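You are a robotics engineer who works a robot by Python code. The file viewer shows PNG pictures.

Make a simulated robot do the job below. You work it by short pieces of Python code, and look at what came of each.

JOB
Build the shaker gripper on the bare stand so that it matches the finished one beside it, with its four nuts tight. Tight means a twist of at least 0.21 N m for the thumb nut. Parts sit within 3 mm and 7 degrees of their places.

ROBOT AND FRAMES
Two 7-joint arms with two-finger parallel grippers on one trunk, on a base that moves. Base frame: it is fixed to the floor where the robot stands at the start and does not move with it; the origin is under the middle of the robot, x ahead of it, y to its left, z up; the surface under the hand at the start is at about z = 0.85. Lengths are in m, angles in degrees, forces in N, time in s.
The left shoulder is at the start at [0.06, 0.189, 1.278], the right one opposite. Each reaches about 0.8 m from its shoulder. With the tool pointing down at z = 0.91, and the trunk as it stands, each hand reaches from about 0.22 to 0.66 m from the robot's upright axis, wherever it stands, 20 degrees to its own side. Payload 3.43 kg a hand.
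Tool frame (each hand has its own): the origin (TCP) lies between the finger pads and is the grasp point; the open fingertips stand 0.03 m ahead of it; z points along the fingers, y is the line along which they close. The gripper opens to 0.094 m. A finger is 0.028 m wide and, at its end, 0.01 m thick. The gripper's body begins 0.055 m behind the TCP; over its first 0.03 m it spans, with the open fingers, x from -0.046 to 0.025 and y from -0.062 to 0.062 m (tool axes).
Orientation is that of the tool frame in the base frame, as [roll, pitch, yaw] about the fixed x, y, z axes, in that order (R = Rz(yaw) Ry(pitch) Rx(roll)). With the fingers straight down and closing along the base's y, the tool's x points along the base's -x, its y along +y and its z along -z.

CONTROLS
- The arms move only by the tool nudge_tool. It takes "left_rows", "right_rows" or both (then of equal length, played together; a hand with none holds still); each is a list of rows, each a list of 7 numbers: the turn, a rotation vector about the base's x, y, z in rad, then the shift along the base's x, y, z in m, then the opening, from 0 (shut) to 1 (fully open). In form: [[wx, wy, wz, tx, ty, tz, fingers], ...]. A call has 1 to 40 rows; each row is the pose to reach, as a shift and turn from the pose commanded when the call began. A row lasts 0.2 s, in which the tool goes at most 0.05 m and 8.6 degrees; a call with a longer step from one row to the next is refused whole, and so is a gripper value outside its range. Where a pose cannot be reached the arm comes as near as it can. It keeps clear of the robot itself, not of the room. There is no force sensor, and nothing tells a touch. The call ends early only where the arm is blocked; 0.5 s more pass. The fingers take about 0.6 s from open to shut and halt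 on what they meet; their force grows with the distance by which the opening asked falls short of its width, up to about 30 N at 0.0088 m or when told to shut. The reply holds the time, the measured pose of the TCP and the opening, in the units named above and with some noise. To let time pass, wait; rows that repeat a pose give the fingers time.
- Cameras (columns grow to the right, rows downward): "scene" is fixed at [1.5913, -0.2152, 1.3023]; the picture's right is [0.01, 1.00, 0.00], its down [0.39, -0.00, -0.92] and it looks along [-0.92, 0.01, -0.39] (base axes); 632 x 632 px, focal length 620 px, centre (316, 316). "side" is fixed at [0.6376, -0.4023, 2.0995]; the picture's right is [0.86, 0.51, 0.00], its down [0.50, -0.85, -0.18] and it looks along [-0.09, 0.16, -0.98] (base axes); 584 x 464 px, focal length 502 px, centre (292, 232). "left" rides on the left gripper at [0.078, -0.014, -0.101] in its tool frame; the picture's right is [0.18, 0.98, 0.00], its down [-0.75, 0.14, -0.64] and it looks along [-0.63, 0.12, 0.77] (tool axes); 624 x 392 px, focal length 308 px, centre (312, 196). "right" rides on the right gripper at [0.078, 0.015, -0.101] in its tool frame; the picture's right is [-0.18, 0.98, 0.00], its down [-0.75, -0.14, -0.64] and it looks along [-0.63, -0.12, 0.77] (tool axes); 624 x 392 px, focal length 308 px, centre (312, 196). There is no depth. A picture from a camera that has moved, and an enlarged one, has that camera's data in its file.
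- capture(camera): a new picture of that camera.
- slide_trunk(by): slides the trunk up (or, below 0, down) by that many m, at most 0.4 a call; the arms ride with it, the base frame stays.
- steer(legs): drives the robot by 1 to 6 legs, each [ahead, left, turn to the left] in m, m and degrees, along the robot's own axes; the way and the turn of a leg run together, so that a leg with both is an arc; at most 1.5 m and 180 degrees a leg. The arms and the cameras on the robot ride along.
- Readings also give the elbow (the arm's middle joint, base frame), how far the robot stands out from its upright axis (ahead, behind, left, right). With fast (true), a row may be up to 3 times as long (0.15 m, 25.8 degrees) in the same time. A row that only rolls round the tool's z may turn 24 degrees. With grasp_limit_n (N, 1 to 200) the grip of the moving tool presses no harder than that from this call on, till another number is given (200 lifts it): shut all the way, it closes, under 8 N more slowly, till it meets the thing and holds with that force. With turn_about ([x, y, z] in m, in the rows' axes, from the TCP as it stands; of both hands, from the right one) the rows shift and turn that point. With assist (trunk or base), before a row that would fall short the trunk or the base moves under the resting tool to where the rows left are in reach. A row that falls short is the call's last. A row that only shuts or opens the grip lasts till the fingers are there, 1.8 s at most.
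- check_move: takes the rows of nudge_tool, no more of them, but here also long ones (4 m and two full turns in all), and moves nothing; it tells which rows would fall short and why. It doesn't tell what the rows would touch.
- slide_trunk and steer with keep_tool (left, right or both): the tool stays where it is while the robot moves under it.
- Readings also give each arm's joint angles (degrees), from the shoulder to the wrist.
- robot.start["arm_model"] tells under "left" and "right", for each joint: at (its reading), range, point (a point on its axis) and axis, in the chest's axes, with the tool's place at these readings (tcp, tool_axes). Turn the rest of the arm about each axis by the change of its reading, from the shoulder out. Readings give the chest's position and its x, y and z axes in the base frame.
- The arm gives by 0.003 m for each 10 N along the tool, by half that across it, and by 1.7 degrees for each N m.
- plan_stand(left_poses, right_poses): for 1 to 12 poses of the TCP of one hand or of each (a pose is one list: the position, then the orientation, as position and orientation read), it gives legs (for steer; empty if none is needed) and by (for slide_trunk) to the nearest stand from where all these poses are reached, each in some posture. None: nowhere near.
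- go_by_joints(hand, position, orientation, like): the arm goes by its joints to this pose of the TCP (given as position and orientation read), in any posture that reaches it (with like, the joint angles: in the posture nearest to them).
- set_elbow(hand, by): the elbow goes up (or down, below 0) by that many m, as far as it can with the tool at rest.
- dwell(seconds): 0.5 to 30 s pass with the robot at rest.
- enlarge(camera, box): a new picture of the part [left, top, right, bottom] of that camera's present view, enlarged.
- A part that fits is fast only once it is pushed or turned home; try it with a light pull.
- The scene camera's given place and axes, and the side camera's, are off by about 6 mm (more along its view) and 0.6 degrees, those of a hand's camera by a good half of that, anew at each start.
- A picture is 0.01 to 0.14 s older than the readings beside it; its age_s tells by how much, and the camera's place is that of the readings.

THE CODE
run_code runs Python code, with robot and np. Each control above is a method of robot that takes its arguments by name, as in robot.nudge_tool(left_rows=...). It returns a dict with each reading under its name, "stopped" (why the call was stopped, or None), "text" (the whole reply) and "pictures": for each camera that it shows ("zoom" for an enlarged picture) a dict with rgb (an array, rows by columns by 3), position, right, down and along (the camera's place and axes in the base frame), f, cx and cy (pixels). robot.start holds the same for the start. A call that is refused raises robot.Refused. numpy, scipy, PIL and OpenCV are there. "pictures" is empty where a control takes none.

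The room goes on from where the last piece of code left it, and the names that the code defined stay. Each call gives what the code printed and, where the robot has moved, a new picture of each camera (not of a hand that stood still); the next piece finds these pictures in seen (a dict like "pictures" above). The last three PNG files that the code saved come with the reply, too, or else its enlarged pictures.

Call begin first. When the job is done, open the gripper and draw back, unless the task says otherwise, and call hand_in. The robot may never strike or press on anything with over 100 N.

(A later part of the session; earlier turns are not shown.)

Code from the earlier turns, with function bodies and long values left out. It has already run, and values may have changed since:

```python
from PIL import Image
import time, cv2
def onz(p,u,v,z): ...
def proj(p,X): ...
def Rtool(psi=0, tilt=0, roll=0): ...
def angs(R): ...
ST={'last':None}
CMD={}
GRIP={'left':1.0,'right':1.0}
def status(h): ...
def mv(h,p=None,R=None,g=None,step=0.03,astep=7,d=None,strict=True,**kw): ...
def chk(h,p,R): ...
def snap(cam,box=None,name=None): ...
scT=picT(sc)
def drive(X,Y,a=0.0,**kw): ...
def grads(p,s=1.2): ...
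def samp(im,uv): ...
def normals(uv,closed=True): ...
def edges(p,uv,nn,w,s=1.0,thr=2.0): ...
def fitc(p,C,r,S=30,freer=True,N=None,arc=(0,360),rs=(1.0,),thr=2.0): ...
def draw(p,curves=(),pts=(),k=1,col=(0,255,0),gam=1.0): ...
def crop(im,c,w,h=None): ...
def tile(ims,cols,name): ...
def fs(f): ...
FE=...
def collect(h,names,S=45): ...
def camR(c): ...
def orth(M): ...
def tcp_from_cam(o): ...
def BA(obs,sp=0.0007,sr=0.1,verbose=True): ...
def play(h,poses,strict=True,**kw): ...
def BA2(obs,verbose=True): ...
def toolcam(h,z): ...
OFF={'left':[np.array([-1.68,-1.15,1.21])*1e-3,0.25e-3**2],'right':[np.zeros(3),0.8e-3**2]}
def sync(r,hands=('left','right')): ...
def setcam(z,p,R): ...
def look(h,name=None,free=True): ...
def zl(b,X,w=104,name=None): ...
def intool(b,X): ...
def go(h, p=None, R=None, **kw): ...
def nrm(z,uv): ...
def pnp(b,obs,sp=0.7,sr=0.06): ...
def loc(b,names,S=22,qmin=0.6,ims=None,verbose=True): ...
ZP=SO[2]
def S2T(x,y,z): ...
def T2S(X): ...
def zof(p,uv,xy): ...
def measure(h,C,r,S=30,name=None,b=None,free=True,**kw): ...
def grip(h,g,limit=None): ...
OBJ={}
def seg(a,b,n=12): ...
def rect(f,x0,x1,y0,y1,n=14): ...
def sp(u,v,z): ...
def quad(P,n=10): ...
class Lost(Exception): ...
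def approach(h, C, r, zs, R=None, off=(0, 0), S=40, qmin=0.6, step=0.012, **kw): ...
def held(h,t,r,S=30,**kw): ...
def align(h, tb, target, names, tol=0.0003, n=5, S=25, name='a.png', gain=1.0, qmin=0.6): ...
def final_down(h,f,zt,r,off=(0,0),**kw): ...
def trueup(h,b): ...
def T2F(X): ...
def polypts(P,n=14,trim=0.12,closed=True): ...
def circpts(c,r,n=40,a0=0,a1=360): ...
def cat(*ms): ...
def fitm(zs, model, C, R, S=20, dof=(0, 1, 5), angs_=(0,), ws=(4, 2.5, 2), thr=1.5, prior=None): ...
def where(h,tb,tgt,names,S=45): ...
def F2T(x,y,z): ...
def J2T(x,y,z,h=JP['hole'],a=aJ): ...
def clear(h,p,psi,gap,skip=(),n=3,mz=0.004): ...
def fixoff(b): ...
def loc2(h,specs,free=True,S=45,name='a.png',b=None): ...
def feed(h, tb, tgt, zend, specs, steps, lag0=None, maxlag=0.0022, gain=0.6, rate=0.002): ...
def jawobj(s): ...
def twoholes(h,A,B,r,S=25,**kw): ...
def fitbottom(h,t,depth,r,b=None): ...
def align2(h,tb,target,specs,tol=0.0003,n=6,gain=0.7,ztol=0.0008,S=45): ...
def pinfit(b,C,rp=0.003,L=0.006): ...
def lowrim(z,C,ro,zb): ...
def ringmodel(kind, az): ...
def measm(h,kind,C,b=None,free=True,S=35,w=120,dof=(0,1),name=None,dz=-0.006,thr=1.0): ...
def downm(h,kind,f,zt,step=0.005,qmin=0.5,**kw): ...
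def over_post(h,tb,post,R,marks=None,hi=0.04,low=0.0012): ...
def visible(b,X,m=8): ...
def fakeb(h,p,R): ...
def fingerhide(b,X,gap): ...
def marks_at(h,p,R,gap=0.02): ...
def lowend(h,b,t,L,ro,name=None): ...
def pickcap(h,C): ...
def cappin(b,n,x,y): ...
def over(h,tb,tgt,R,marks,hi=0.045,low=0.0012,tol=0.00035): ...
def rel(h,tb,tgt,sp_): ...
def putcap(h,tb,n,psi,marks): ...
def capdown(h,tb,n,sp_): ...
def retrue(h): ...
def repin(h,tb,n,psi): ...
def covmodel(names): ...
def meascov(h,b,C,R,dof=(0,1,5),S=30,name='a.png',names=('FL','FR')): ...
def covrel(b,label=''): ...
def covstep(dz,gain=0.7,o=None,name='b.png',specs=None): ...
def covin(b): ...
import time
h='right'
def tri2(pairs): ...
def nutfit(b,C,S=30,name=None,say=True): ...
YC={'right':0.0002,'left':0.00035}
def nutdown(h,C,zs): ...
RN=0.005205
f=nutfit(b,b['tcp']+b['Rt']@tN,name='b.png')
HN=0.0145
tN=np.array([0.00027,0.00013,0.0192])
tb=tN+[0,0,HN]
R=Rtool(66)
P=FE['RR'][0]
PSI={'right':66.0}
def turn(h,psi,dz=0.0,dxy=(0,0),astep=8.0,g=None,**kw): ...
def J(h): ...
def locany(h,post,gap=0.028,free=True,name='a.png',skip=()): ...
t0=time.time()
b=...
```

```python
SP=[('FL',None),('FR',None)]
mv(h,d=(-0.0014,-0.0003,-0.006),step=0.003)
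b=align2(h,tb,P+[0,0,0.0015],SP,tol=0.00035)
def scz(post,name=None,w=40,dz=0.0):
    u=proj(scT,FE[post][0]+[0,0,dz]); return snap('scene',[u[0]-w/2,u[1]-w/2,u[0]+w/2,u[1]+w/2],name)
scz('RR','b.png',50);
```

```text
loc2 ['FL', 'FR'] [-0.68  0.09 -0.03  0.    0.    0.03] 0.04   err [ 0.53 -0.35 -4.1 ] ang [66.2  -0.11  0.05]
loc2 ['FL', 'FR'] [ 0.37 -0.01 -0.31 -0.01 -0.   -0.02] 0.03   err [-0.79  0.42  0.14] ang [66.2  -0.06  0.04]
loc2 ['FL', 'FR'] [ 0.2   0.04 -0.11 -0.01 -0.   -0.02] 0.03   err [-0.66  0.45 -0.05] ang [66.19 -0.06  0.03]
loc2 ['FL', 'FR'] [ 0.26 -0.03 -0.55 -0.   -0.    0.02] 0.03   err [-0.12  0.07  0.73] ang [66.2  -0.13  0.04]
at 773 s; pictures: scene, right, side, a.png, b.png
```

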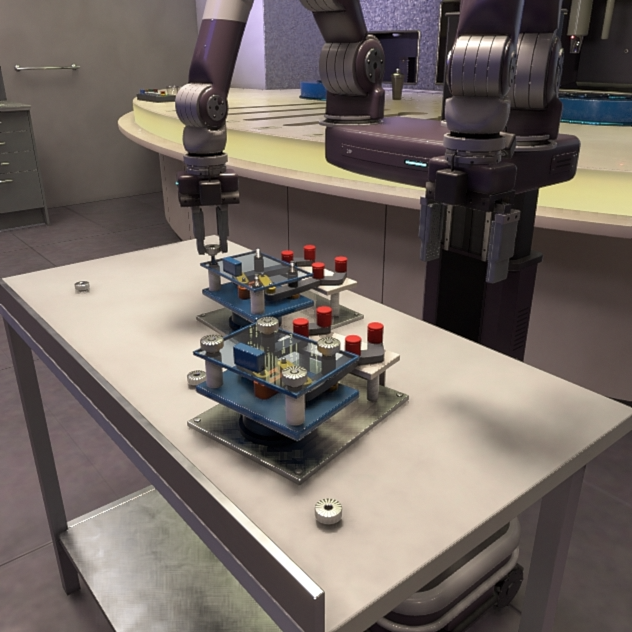

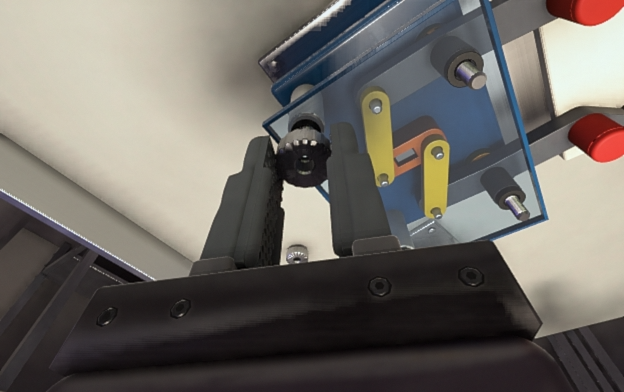

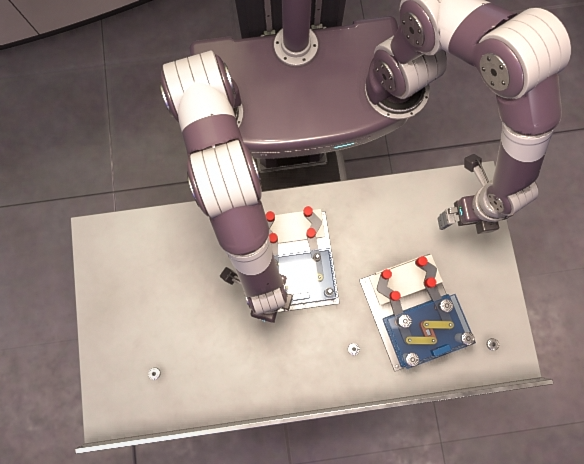

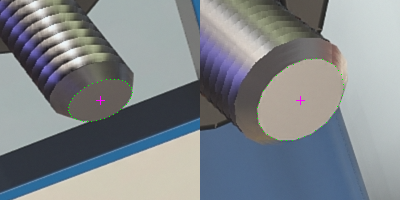

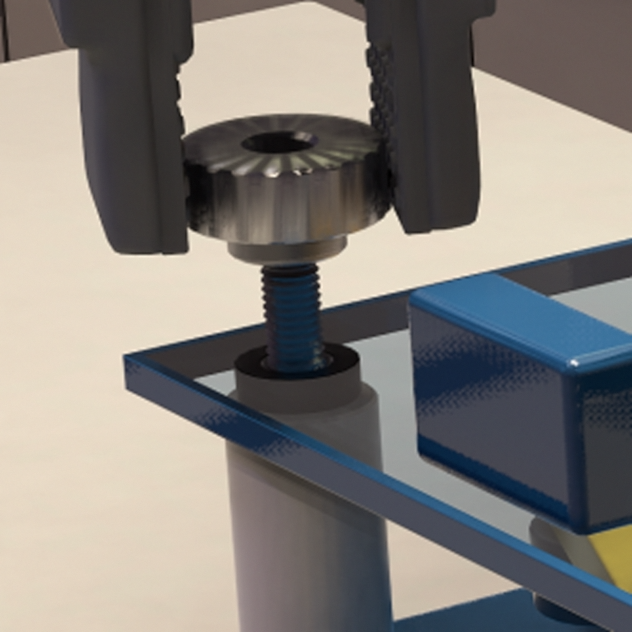

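```python
def nstate(h,post,specs=None,say=True,name='a.png',S=45):
    import io,contextlib
    with contextlib.redirect_stdout(io.StringIO()):
        b=loc2(h,specs,name=name,free=False,S=S)
    e=(b['tcp']+b['Rt']@tb-FE[post][0])*1000; lag=(b['tcp']-CMD[h][0])*1000
    if say: print('bottom-tip',np.round(e,2),'true-cmd',np.round(lag,2),'ang',np.round(angs(b['Rt']),2),'J7',J(h)[6],b.get('used'))
    return b,e,lag
b,e,lag0=nstate(h,'RR',SP)
for i in range(9):
    mv(h,d=(-0.5e-3*e[0],-0.5e-3*e[1],-0.0015),step=0.001)
    b,e,lag=nstate(h,'RR',SP)
    if lag[2]-lag0[2]>1.6: break
f=nutfit(b,b['tcp']+b['Rt']@tN,name='c.png')
scz('RR','b.png',50);
```

```text
bottom-tip [ 0.12 -0.05  0.74] true-cmd [ 1.7   0.54 -0.92] ang [66.2  -0.13  0.05] J7 -56.2 ['FL', 'FR']
bottom-tip [-0.59  0.55  0.01] true-cmd [ 1.02  1.12 -0.16] ang [66.19 -0.12 -0.01] J7 -56.0 ['FL', 'FR']
bottom-tip [-0.24  0.29 -2.45] true-cmd [ 1.11  1.09 -1.11] ang [66.19 -0.06  0.1 ] J7 -56.2 ['FL', 'FR']
bottom-tip [ 0.03 -0.05 -3.3 ] true-cmd [ 1.26  0.9  -0.47] ang [66.19 -0.08  0.09] J7 -56.2 ['FL', 'FR']
bottom-tip [-0.38  0.34 -4.55] true-cmd [ 0.83  1.28 -0.22] ang [66.19 -0.09  0.02] J7 -56.1 ['FL', 'FR']
bottom-tip [ 0.02  0.01 -6.09] true-cmd [ 1.04  1.12 -0.25] ang [66.2  -0.09  0.01] J7 -56.2 ['FL', 'FR']
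bottom-tip [ 0.11 -0.65 -7.67] true-cmd [ 1.16  0.44 -0.33] ang [66.18 -0.05  0.08] J7 -56.3 ['FL', 'FR']
bottom-tip [-0.31 -0.13 -8.85] true-cmd [ 0.75  0.66 -0.02] ang [66.18 -0.06 -0.01] J7 -56.2 ['FL', 'FR']
bottom-tip [ -0.39   0.04 -10.23] true-cmd [0.53 0.79 0.1 ] ang [66.19 -0.11 -0.01] J7 -56.1 ['FL', 'FR']
bottom-tip [ -0.09  -0.06 -11.38] true-cmd [0.66 0.69 0.45] ang [66.21 -0.09  0.04] J7 -56.2 ['FL', 'FR']
nut C [652.4  209.09 976.48] r 5.19 q 0.96 rms 0.31 tool [ 0.46  0.16 19.2 ] by r [ 0.26  0.11 19.51]
at 779 s; pictures: scene, right, side, a.png, c.png, b.png
```

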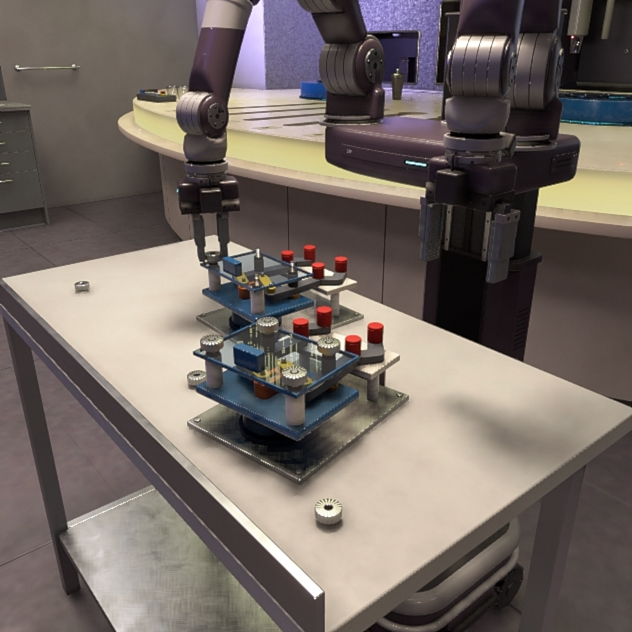

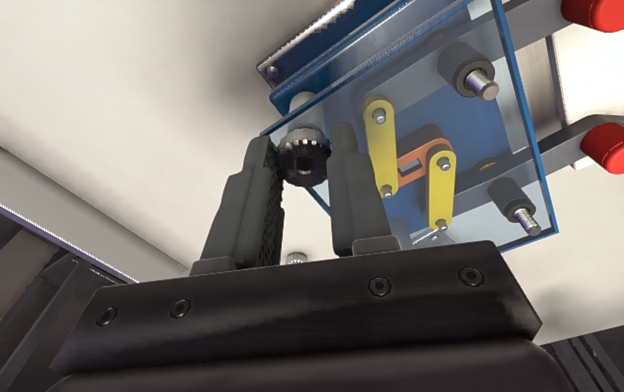

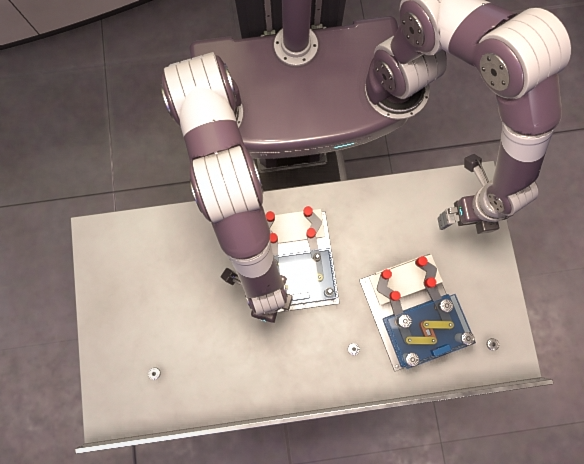

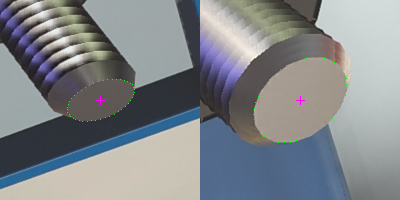

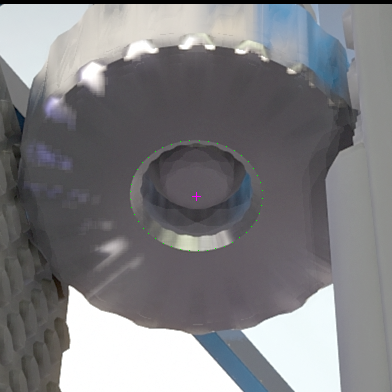

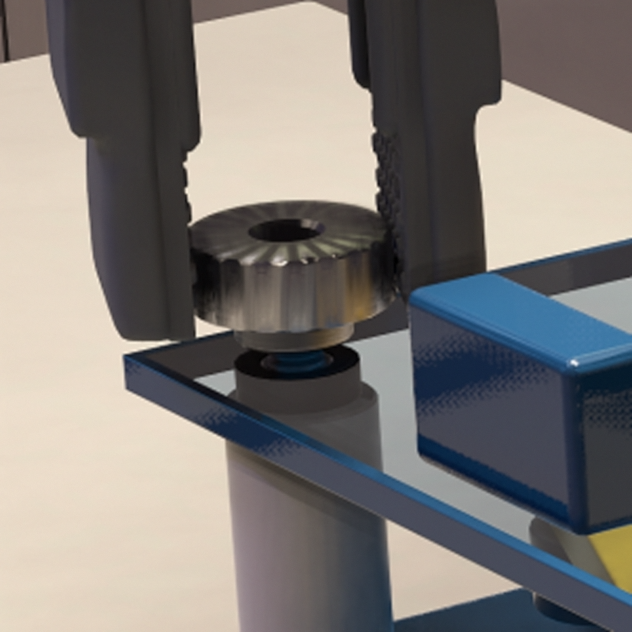

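```python
for i in range(3):
    z0=e[2]
    mv(h,d=(-0.5e-3*e[0],-0.5e-3*e[1],-0.001),step=0.001)
    b,e,lag=nstate(h,'RR',SP)
    f=nutfit(b,b['tcp']+b['Rt']@tN,name='c.png')
    if lag[2]>1.1: break
scz('RR','b.png',40,dz=-0.005);
```

```text
bottom-tip [ -0.09  -0.06 -11.42] true-cmd [0.6  0.66 1.42] ang [66.2  -0.1   0.02] J7 -56.2 ['FL', 'FR']
nut C [652.39 209.09 976.45] r 5.19 q 0.96 rms 0.24 tool [ 0.47  0.16 19.2 ] by r [ 0.27  0.12 19.49]
at 779 s; pictures: scene, side, a.png, c.png, b.png
```

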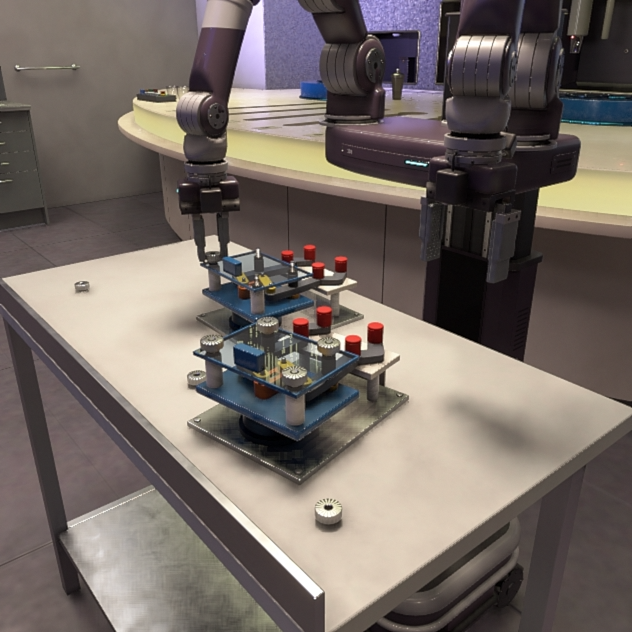

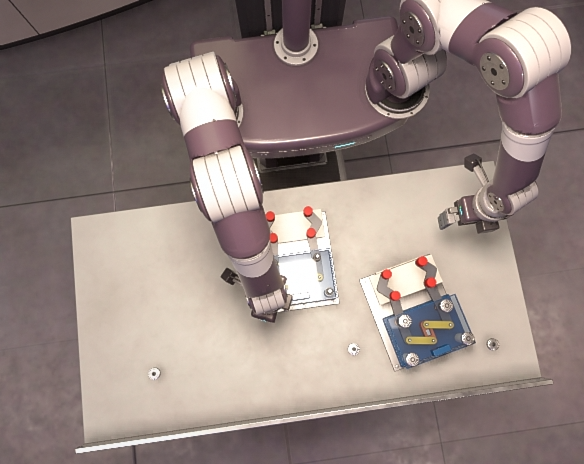

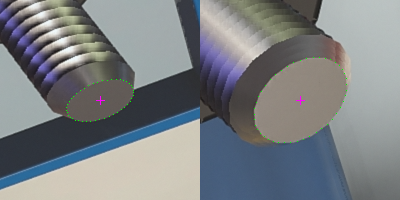

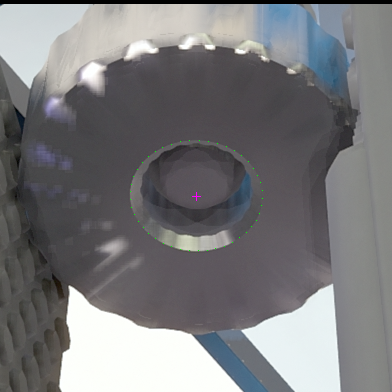

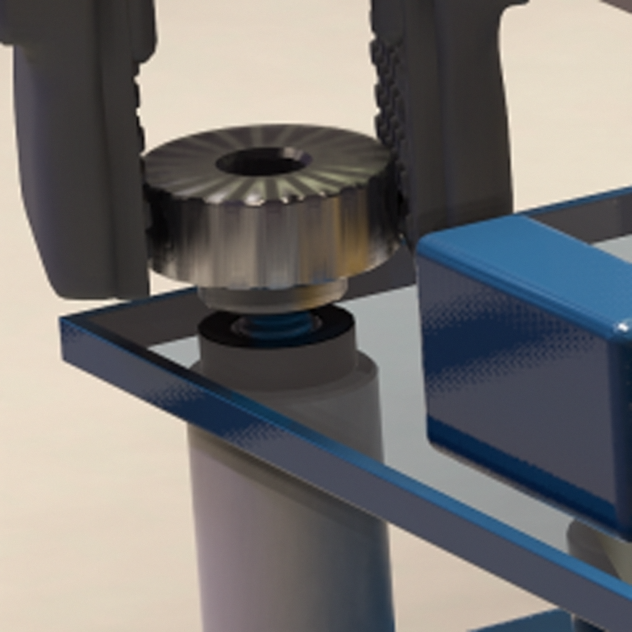

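```python
def nst(h,post,gap=0.028,say=True,name='a.png'):
    m=[n for n in marks_at(h,CMD[h][0]+OFF[h][0],CMD[h][1],gap) if n!=post]
    return nstate(h,post,[(n,None) for n in m],say=say,name=name)
turn(h,-60,dz=-0.0001,astep=6)
b,e,lag=nst(h,'RR'); f=nutfit(b,b['tcp']+b['Rt']@tN); i1=f['im']
turn(h,-150,dz=-0.0003,astep=6)
b,e,lag=nst(h,'RR'); f=nutfit(b,b['tcp']+b['Rt']@tN); tile([i1,f['im']],2,'c.png')
scz('RR','b.png',40,dz=-0.005);
```

```text
bottom-tip [  0.    -0.14 -12.14] true-cmd [0.44 0.28 0.8 ] ang [-60.07   0.35  -0.16] J7 71.1 ['FR']
nut C [652.53 209.29 975.72] r 5.14 q 1.00 rms 0.15 tool [ 0.31  0.11 19.2 ] by r [-0.62 -0.11 20.61]
bottom-tip [ -0.12  -0.09 -12.81] true-cmd [0.17 0.51 0.43] ang [-149.81    0.34    0.06] J7 160.4 ['FL']
nut C [652.44 209.23 975.05] r 5.20 q 0.97 rms 0.27 tool [ 0.18  0.13 19.2 ] by r [ 0.03  0.09 19.41]
at 787 s; pictures: scene, right, side, a.png, c.png, b.png
```

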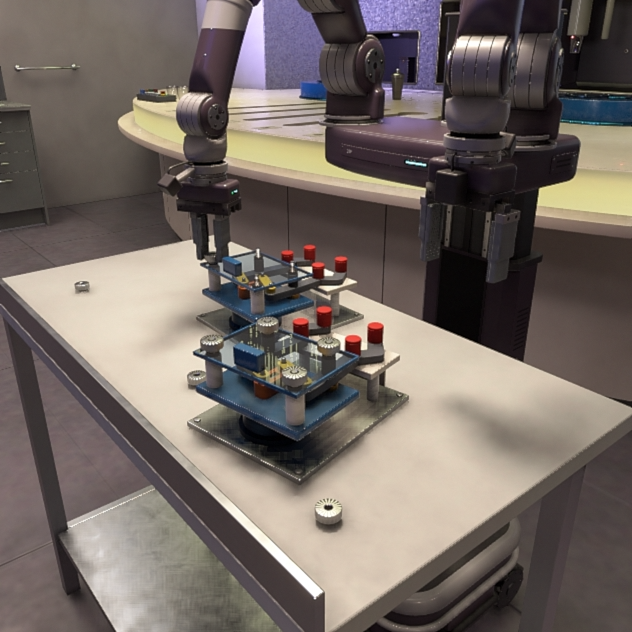

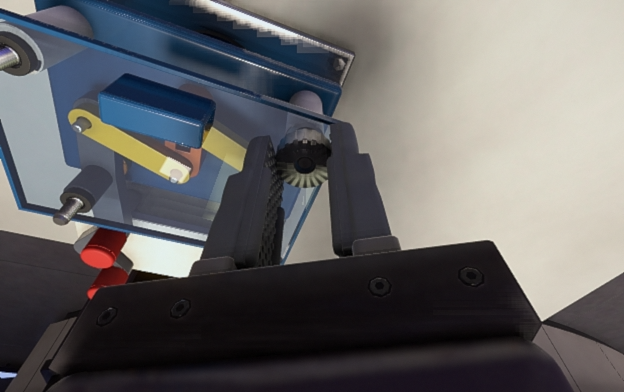

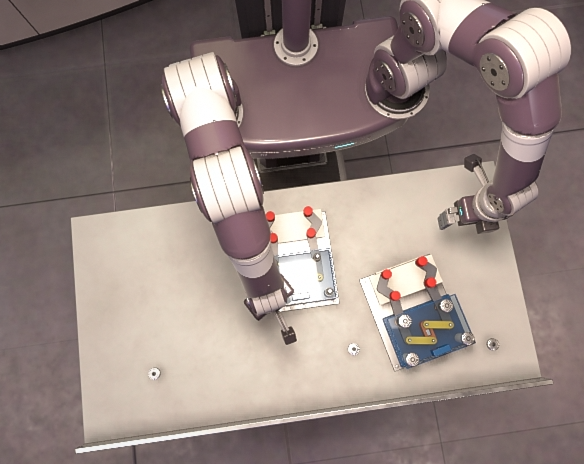

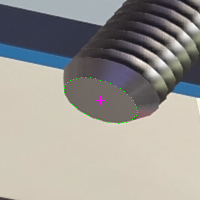

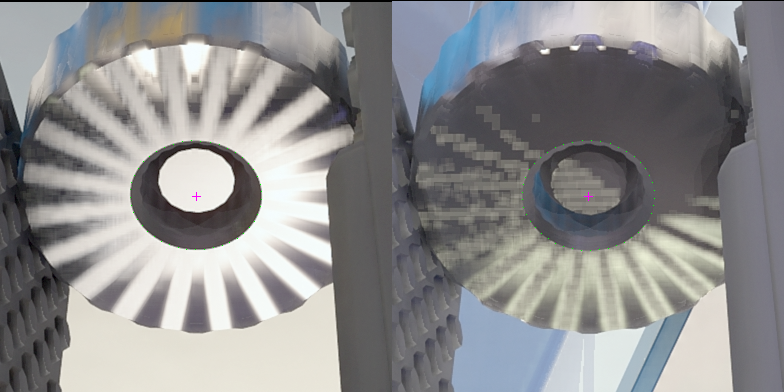

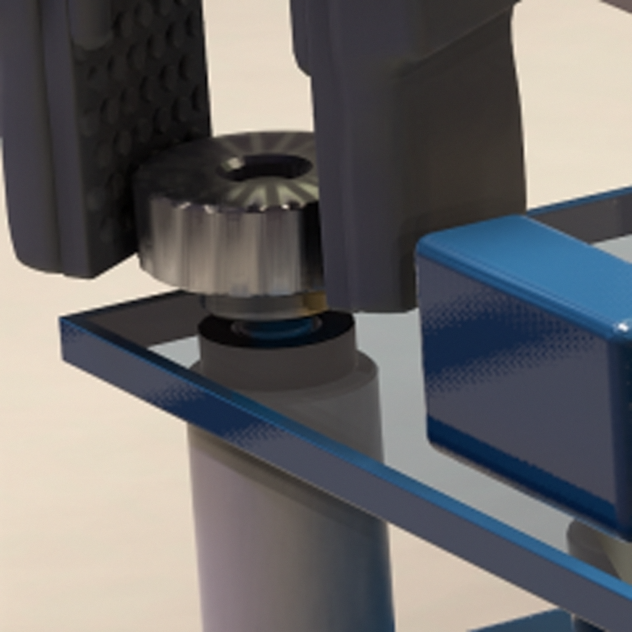

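```python
def nutdepth(b,post,ztop,name=None,say=True):
    P=FE[post][0]; C=np.r_[P[:2],ztop]; z=zl(b,C)
    f=fitc(z,C,RN,S=25,thr=0.8)
    if f['q']<0.6 or abs(f['r']/RN-1)>0.04:
        g=fitc(z,C,0.0134,S=25,thr=0.8); f=fitc(z,g['C'],RN,S=0,thr=0.8)
    best=None
    for dz in (-0.001,-0.0005,0,0.0005,0.001):
        X=np.r_[f['C'][:2],ZP+dz]; g=fitc(z,onz(z,*proj(z,X),ZP),0.00294,S=0,thr=0.8)
        sc=g['q']-4*abs(g['r']/0.00294-1)
        if best is None or sc>best[0]: best=(sc,g)
    g=best[1]; c=b['position']; v=f['C']-c; u=(g['C']-c)[:2]
    s=(u@v[:2])/(v[:2]@v[:2]); top=c[2]+s*v[2]
    out=dict(top=top,over=(top-ZP)*1000,post=g['C'],q=(f['q'],g['q']),rr=(f['r'],g['r']),t=intool(b,c+s*v),im=crop(draw(z,[f['curve'],g['curve']],gam=0.6),f['uv'],392),z=z,uv=f['uv'])
    if say: print('nut top - tip %.2f'%out['over'],'q %.2f %.2f'%out['q'],'r %.2f %.2f'%(f['r']*1000,g['r']*1000),'tool',np.round(out['t']*1000,2))
    if name: Image.fromarray(out['im']).save(name)
    return out
d0=nutdepth(b,'RR',0.9752)
mv(h,d=(0,0,0.0028),step=0.001)
b,e,lag=nst(h,'RR'); d1=nutdepth(b,'RR',0.9752)
tile([d0['im'],d1['im']],2,'c.png')
scz('RR','b.png',40,dz=-0.005);
```

```text
nut top - tip 1.85 q 0.96 0.93 r 5.19 2.98 tool [ 0.28  0.15 19.04]
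bottom-tip [  0.06   0.18 -12.84] true-cmd [ 0.39  0.81 -2.41] ang [-149.7     0.43    0.08] J7 160.3 ['FL']
nut top - tip 1.85 q 0.98 0.88 r 5.19 2.96 tool [ 0.3   0.15 19.01]
at 788 s; pictures: scene, side, a.png, c.png, b.png
```

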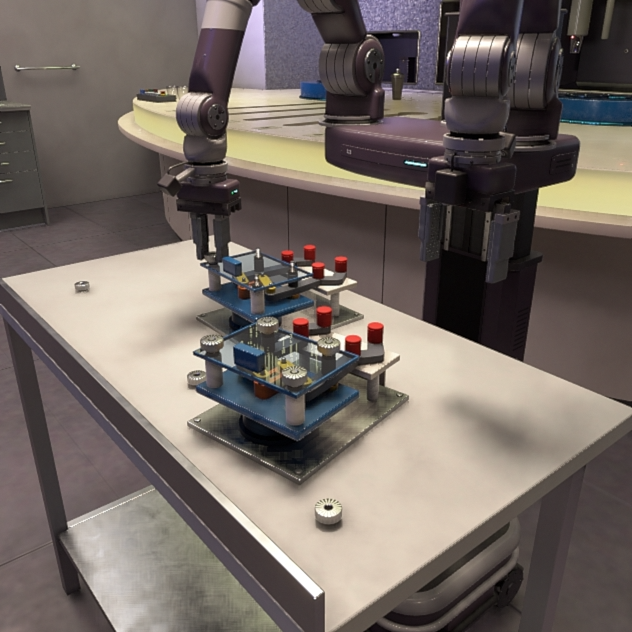

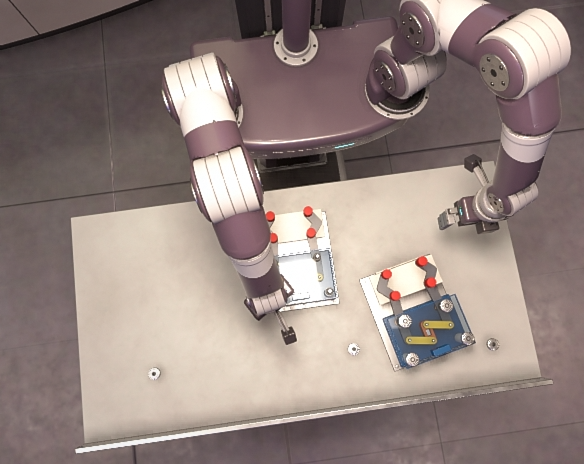

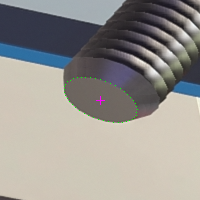

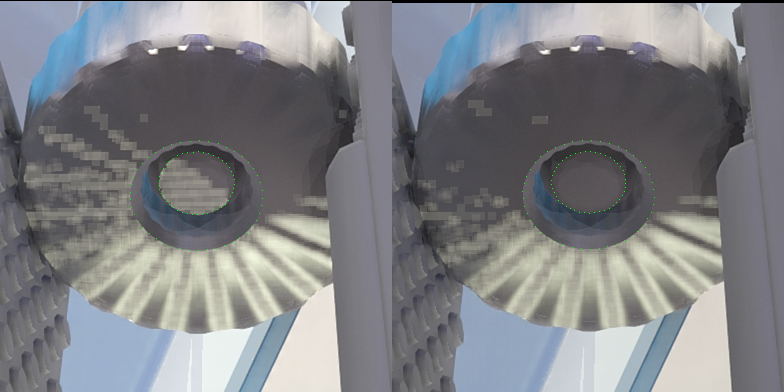

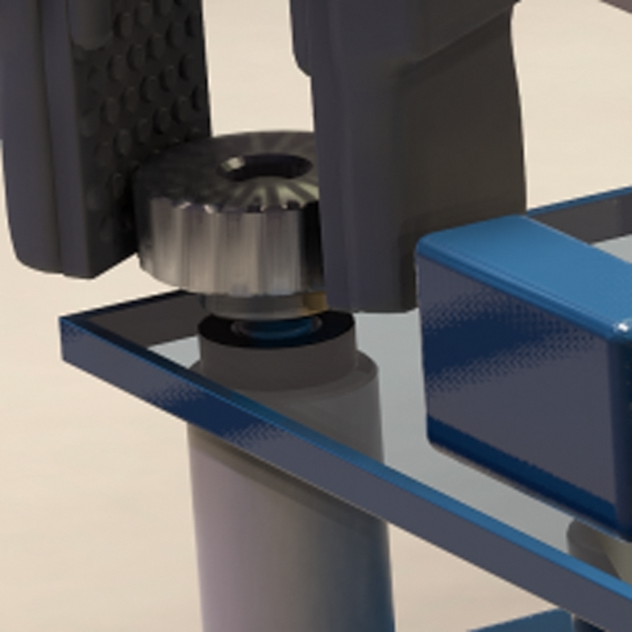

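```python
mv(h,d=(0,0,-0.002),step=0.001)
grip(h,0.42,limit=12)
print(clear(h,CMD[h][0],0,0.04,skip=('RR','cover','whRR')))
turn(h,170,astep=12)
b,e,lag=nst(h,'RR',gap=0.04); d0=nutdepth(b,'RR',0.9752,name='c.png')
scz('RR','b.png',40,dz=-0.005);
```

```text
gap 0.0391
[(8.5, 'tab', 'fin+'), (13.5, 'tab', 'tip+'), (62.6, 'FR', 'tip+')]
bottom-tip [ -0.51   1.59 -12.81] true-cmd [-0.02  2.32 -0.37] ang [170.15   0.49   0.21] J7 -160.0 ['RL']
nut top - tip 1.88 q 0.96 0.99 r 5.19 2.96 tool [ 1.16  1.22 19.01]
at 796 s; pictures: scene, right, side, a.png, c.png, b.png
```

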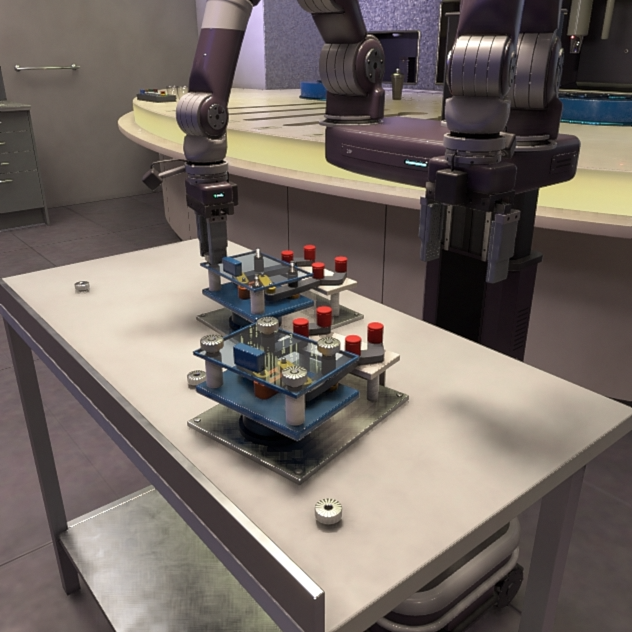

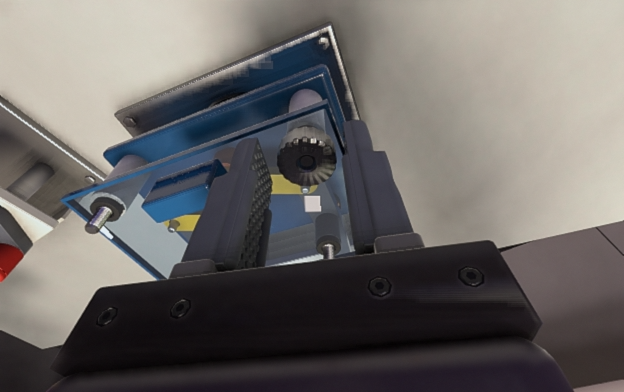

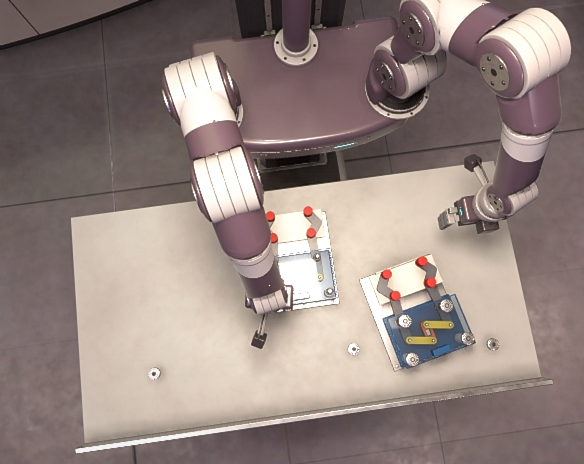

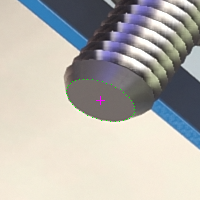

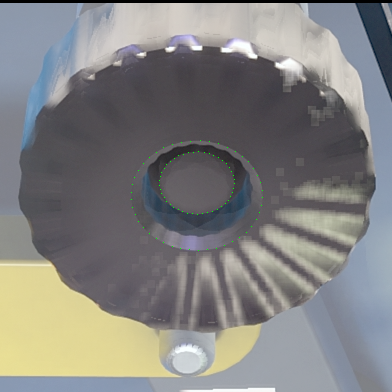

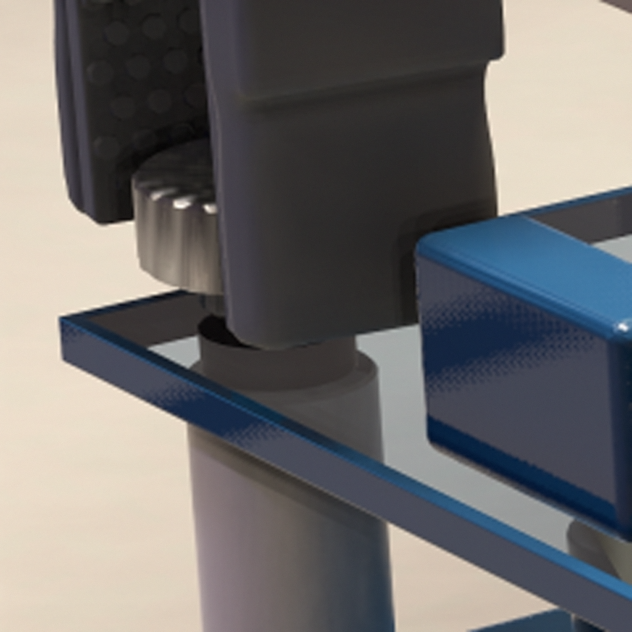

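```python
def centre_on(h,post,ztop,tol=0.0004,n=5,tz=0.0192):
    for i in range(n):
        b=look(h,free=False); d=nutdepth(b,post,ztop,say=False); ztop=d['top']
        t=d['t']; er=np.array([t[0]-0.0001,t[1]-YC[h],t[2]-tz])
        print('   centre',np.round(er*1000,2),'over %.2f'%d['over'],'q %.2f %.2f'%d['q'])
        if min(d['q'])<0.5: Image.fromarray(d['im']).save('a.png'); raise Lost('nut')
        if np.hypot(er[0],er[1])<tol and abs(er[2])<0.0008: break
        if i<n-1: mv(h,d=0.7*(b['Rt']@er),step=0.002)
    return d
def yawlag(h,b): return (angs(b['Rt'])[0]-PSI[h]+180)%360-180
def stage(h,post,psi,ztop,pitch=0.0015,astep=6):
    turn(h,psi,dz=-pitch*(PSI[h]-psi)/360,astep=astep)
    b=look(h,free=False); d=nutdepth(b,post,ztop,say=False); j=J(h)
    print('psi %.0f over %.2f q %.2f %.2f tool %s yawlag %.2f zlag %.2f J7 %.1f gap %.4f'%(psi,d['over'],*d['q'],np.round(d['t']*1000,2),yawlag(h,b),(b['tcp']-CMD[h][0])[2]*1000,j[6],ST['last'][h+'_finger_gap']))
    return d
d=centre_on(h,'RR',0.9752)
grip(h,0.0,limit=15)
ims=[]
for psi in (170,106,42,-22,-86,-150):
    d=stage(h,'RR',psi,d['top']); ims.append(d['im'])
tile(ims,3,'c.png')
scz('RR','b.png',40,dz=-0.005);
```

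```text
centre [ 1.    1.01 -0.1 ] over 1.88 q 0.96 0.99
   centre [-0.02  0.44 -0.19] over 1.88 q 0.90 1.00
   centre [-0.07 -0.6  -0.85] over 1.88 q 0.92 1.00
   centre [-0.28 -0.53  1.15] over 1.90 q 0.96 1.00
   centre [-0.4   0.4   0.72] over 1.90 q 0.89 1.00
gap 0.0271
psi 170 over 1.88 q 0.97 0.99 tool [ 0.35  0.07 19.94] yawlag 0.18 zlag 0.56 J7 -160.3 gap 0.0271
psi 106 over 1.69 q 0.99 0.96 tool [ 0.16  0.11 19.4 ] yawlag 0.19 zlag 0.10 J7 -96.1 gap 0.0264
psi 42 over 1.44 q 0.97 1.00 tool [ 0.56  0.18 18.81] yawlag 0.07 zlag -0.47 J7 -32.2 gap 0.0264
psi -22 over 1.22 q 1.00 1.00 tool [ 0.54  0.16 18.84] yawlag -0.13 zlag -0.40 J7 32.5 gap 0.0264
psi -86 over 1.01 q 1.00 1.00 tool [-0.05  0.05 19.68] yawlag -0.10 zlag 0.50 J7 96.5 gap 0.0264
psi -150 over 0.76 q 0.93 0.92 tool [ 0.34  0.18 19.06] yawlag -0.06 zlag -0.11 J7 160.6 gap 0.0264
at 813 s; pictures: scene, right, side, c.png, b.png
```

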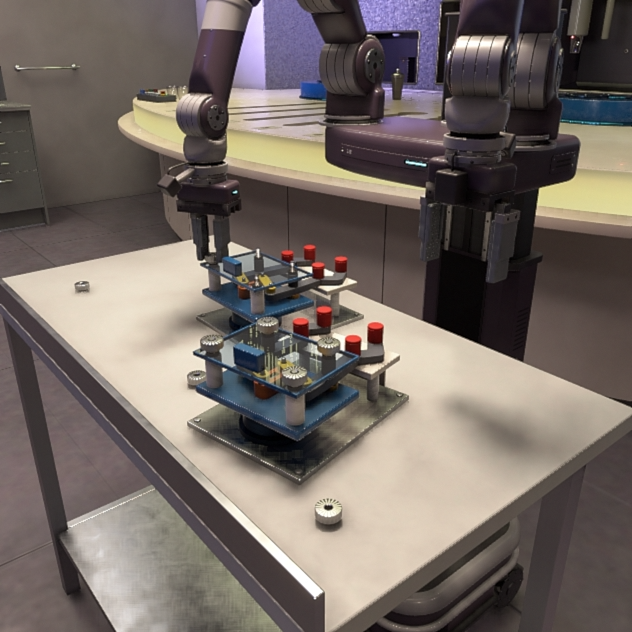

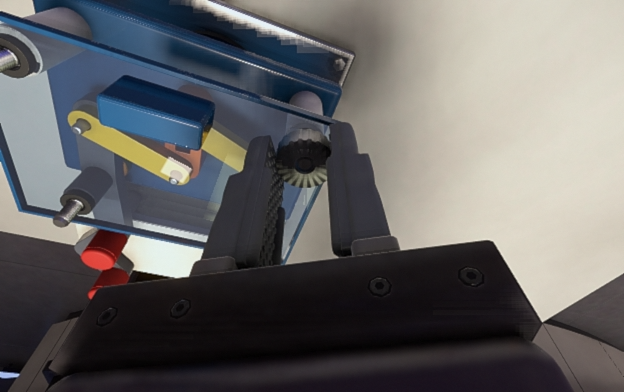

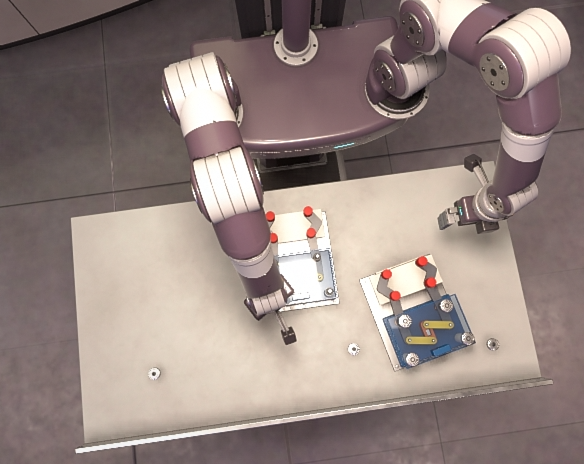

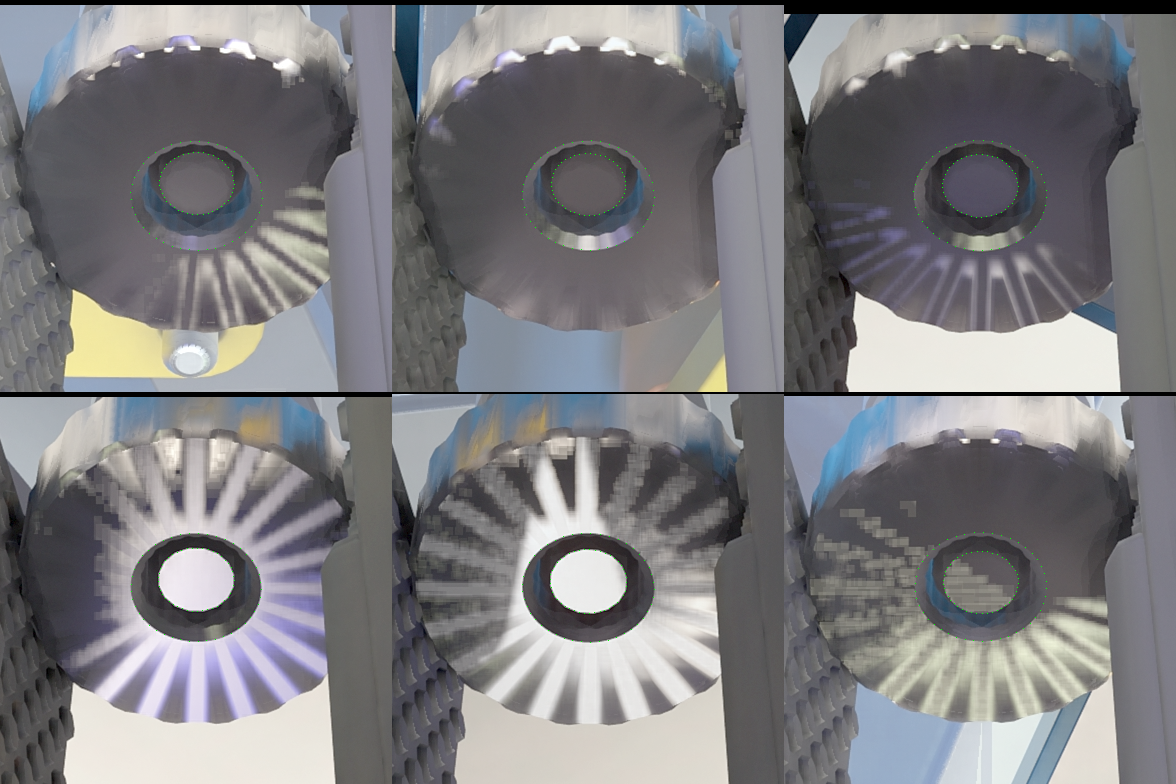

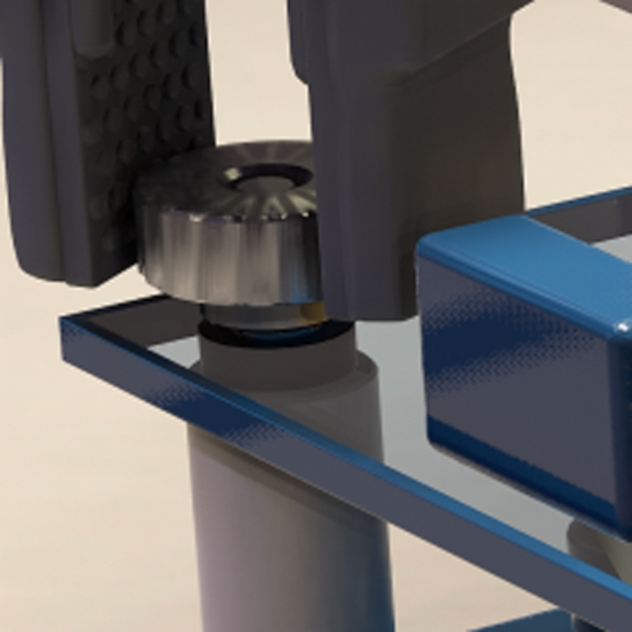

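```python
def regrip(h,post,psi0,ztop,limit=15):
    grip(h,0.41,limit=12)
    turn(h,psi0,astep=12)
    d=centre_on(h,post,ztop,tol=0.0006,n=4)
    grip(h,0.0,limit=limit)
    return d
def stroke(h,post,psis,d,name='c.png'):
    ims=[]; prev=None; stalled=False
    for psi in psis:
        dpsi=PSI[h]-psi
        d=stage(h,post,psi,d['top'],pitch=0.00125); ims.append(d['im'])
        if prev is not None and dpsi>30 and prev-d['over']<0.45*1.25*dpsi/360: print('stall?'); stalled=True; break
        prev=d['over']
    tile(ims,3,name); d['stalled']=stalled; return d
d=regrip(h,'RR',170,d['top'])
d=stroke(h,'RR',(170,106,42,-22,-86,-150),d)
scz('RR','b.png',40,dz=-0.005);
```

```text
gap 0.0385
   centre [ 0.22 -0.18  0.46] over 0.78 q 0.93 0.99
gap 0.0271
psi 170 over 0.78 q 0.93 0.97 tool [ 1.35  0.23 18.75] yawlag 0.07 zlag -0.40 J7 -159.4 gap 0.0271
psi 106 over 0.58 q 0.98 0.93 tool [ 0.95  0.14 19.12] yawlag 0.07 zlag -0.00 J7 -96.2 gap 0.0271
psi 42 over 0.34 q 0.90 1.00 tool [ 0.92  0.08 19.18] yawlag 0.14 zlag 0.04 J7 -32.7 gap 0.0271
psi -22 over 0.12 q 1.00 1.00 tool [ 0.59  0.02 19.59] yawlag 0.03 zlag 0.45 J7 31.6 gap 0.0271
psi -86 over -0.12 q 1.00 1.00 tool [ 0.73  0.11 19.13] yawlag 0.14 zlag -0.02 J7 96.7 gap 0.0271
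psi -150 over -0.41 q 0.82 0.78 tool [ 0.62  0.13 19.09] yawlag -0.18 zlag -0.13 J7 160.8 gap 0.0271
at 834 s; pictures: scene, side, c.png, b.png
```

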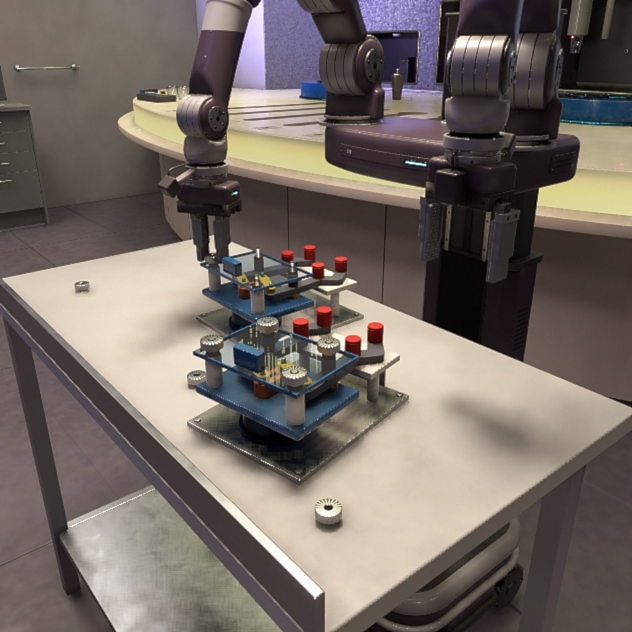

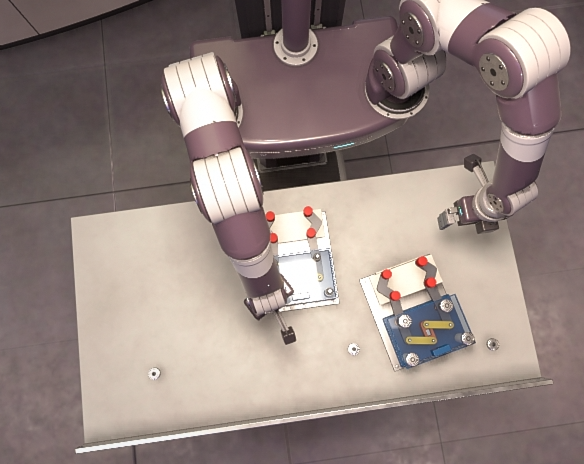

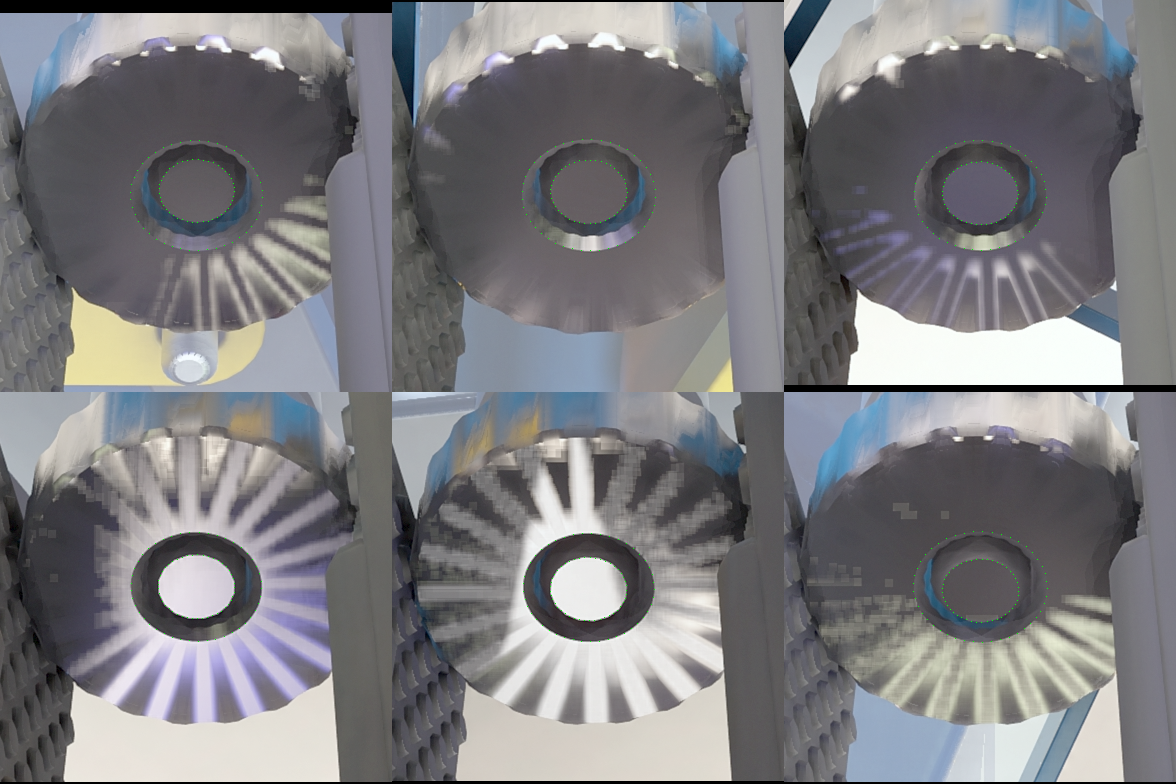

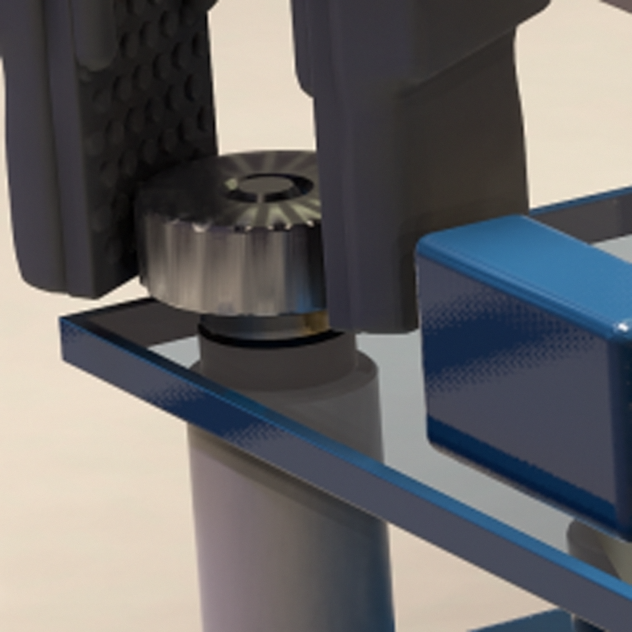

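```python
def knurl(d):
    # phase (deg, in the tool frame, modulo 18) of the flutes, from the wavy outline of the head
    z=d['z']; C=onz(z,*d['uv'],d['top']); R=z['Rt']; a0=np.degrees(np.arctan2(R[1,0],R[0,0]))
    gx,gy=grads(z,1.0); best=[]
    th=np.r_[np.arange(-50,50,0.75),np.arange(135,225,0.75)]; zz=np.where(np.abs(th)<90,-0.0,-0.0)
    sc=[]
    phs=np.arange(0,18,0.5)
    for ph in phs:
        s=0
        for ths,dzs in ((np.arange(-50,50,0.75),(0,)),(np.arange(135,225,0.75),(0,))):
            bb=0
            for r0 in (13.0,13.1,13.2,13.3,13.4,13.5):
                r=(r0+0.17*np.cos(np.radians(20*(ths-ph))))*1e-3; a=np.radians(a0+ths)
                uv=proj(z,C+np.c_[r*np.cos(a),r*np.sin(a),0*a]); nn=normals(uv,False)
                g=np.linalg.norm(samp(gx,uv)*nn[:,0:1]+samp(gy,uv)*nn[:,1:2],axis=1); bb=max(bb,np.sqrt(g).mean())
            s+=bb
        sc.append(s)
    sc=np.array(sc); c=(sc*np.exp(2j*np.pi*phs/18)).sum()
    return (np.degrees(np.angle(c))/20)%18, abs(c)/sc.sum()
def fine(h,post,psis,d,name='c.png',stop=0.6,astep=4):
    ims=[]
    for psi in psis:
        turn(h,psi,dz=0,astep=astep)
        b=look(h,free=False); d=nutdepth(b,post,d['top'],say=False); j=J(h); k=knurl(d); yl=yawlag(h,b)
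        print('psi %.0f over %.2f q %.2f %.2f tool %s yawlag %.2f zlag %.2f J7+psi+J1 %.1f knurl %.1f (%.3f) gap %.4f'%(psi,d['over'],*d['q'],np.round(d['t']*1000,2),yl,(b['tcp']-CMD[h][0])[2]*1000,(j[6]+psi+j[0]) if h=='right' else -(j[6]-psi+j[0]),*k,ST['last'][h+'_finger_gap']))
        ims.append(d['im'][:,:]); d['yl']=yl
        if yl>stop: break
    tile([cv2.resize(i,(294,294)) for i in ims],4,name); return d
d=regrip(h,'RR',170,d['top'])
d=fine(h,'RR',(170,150,130,110,90,70,50,30),d)
scz('RR','b.png',40,dz=-0.005);
```

```text
gap 0.0392
   centre [-0.26  1.08 -0.45] over -0.37 q 0.72 0.87
   centre [-0.51  0.87 -0.72] over -0.37 q 0.73 0.90
   centre [ 0.34  0.45 -0.6 ] over -0.36 q 0.73 0.88
gap 0.0271
psi 170 over -0.15 q 0.63 0.83 tool [-0.37  0.07 19.36] yawlag 0.09 zlag -0.44 J7+psi+J1 0.0 knurl 3.8 (0.009) gap 0.0271
psi 150 over -0.18 q 0.73 0.78 tool [-0.4   0.07 19.4 ] yawlag 0.09 zlag -0.42 J7+psi+J1 -0.4 knurl 3.9 (0.035) gap 0.0271
psi 130 over -0.29 q 0.70 0.79 tool [-0.37  0.04 19.47] yawlag 0.21 zlag -0.47 J7+psi+J1 -0.2 knurl 5.2 (0.019) gap 0.0271
psi 110 over -0.59 q 0.79 0.62 tool [-0.51 -0.   19.88] yawlag 0.03 zlag -0.36 J7+psi+J1 -0.8 knurl 13.4 (0.036) gap 0.0271
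psi 90 over -0.64 q 0.80 0.66 tool [-0.14  0.09 19.32] yawlag -0.05 zlag -0.97 J7+psi+J1 -0.4 knurl 13.4 (0.008) gap 0.0271
psi 70 over -0.68 q 0.77 0.60 tool [-0.04  0.12 19.11] yawlag 0.16 zlag -1.22 J7+psi+J1 -0.7 knurl 4.3 (0.031) gap 0.0271
psi 50 over -0.60 q 0.76 0.71 tool [-0.16  0.14 19.1 ] yawlag 0.25 zlag -1.14 J7+psi+J1 -0.7 knurl 4.5 (0.034) gap 0.0271
psi 30 over -0.79 q 0.91 0.92 tool [-0.55  0.04 19.84] yawlag 0.13 zlag -0.60 J7+psi+J1 -0.4 knurl 4.0 (0.015) gap 0.0271
at 853 s; pictures: scene, right, side, c.png, b.png
```

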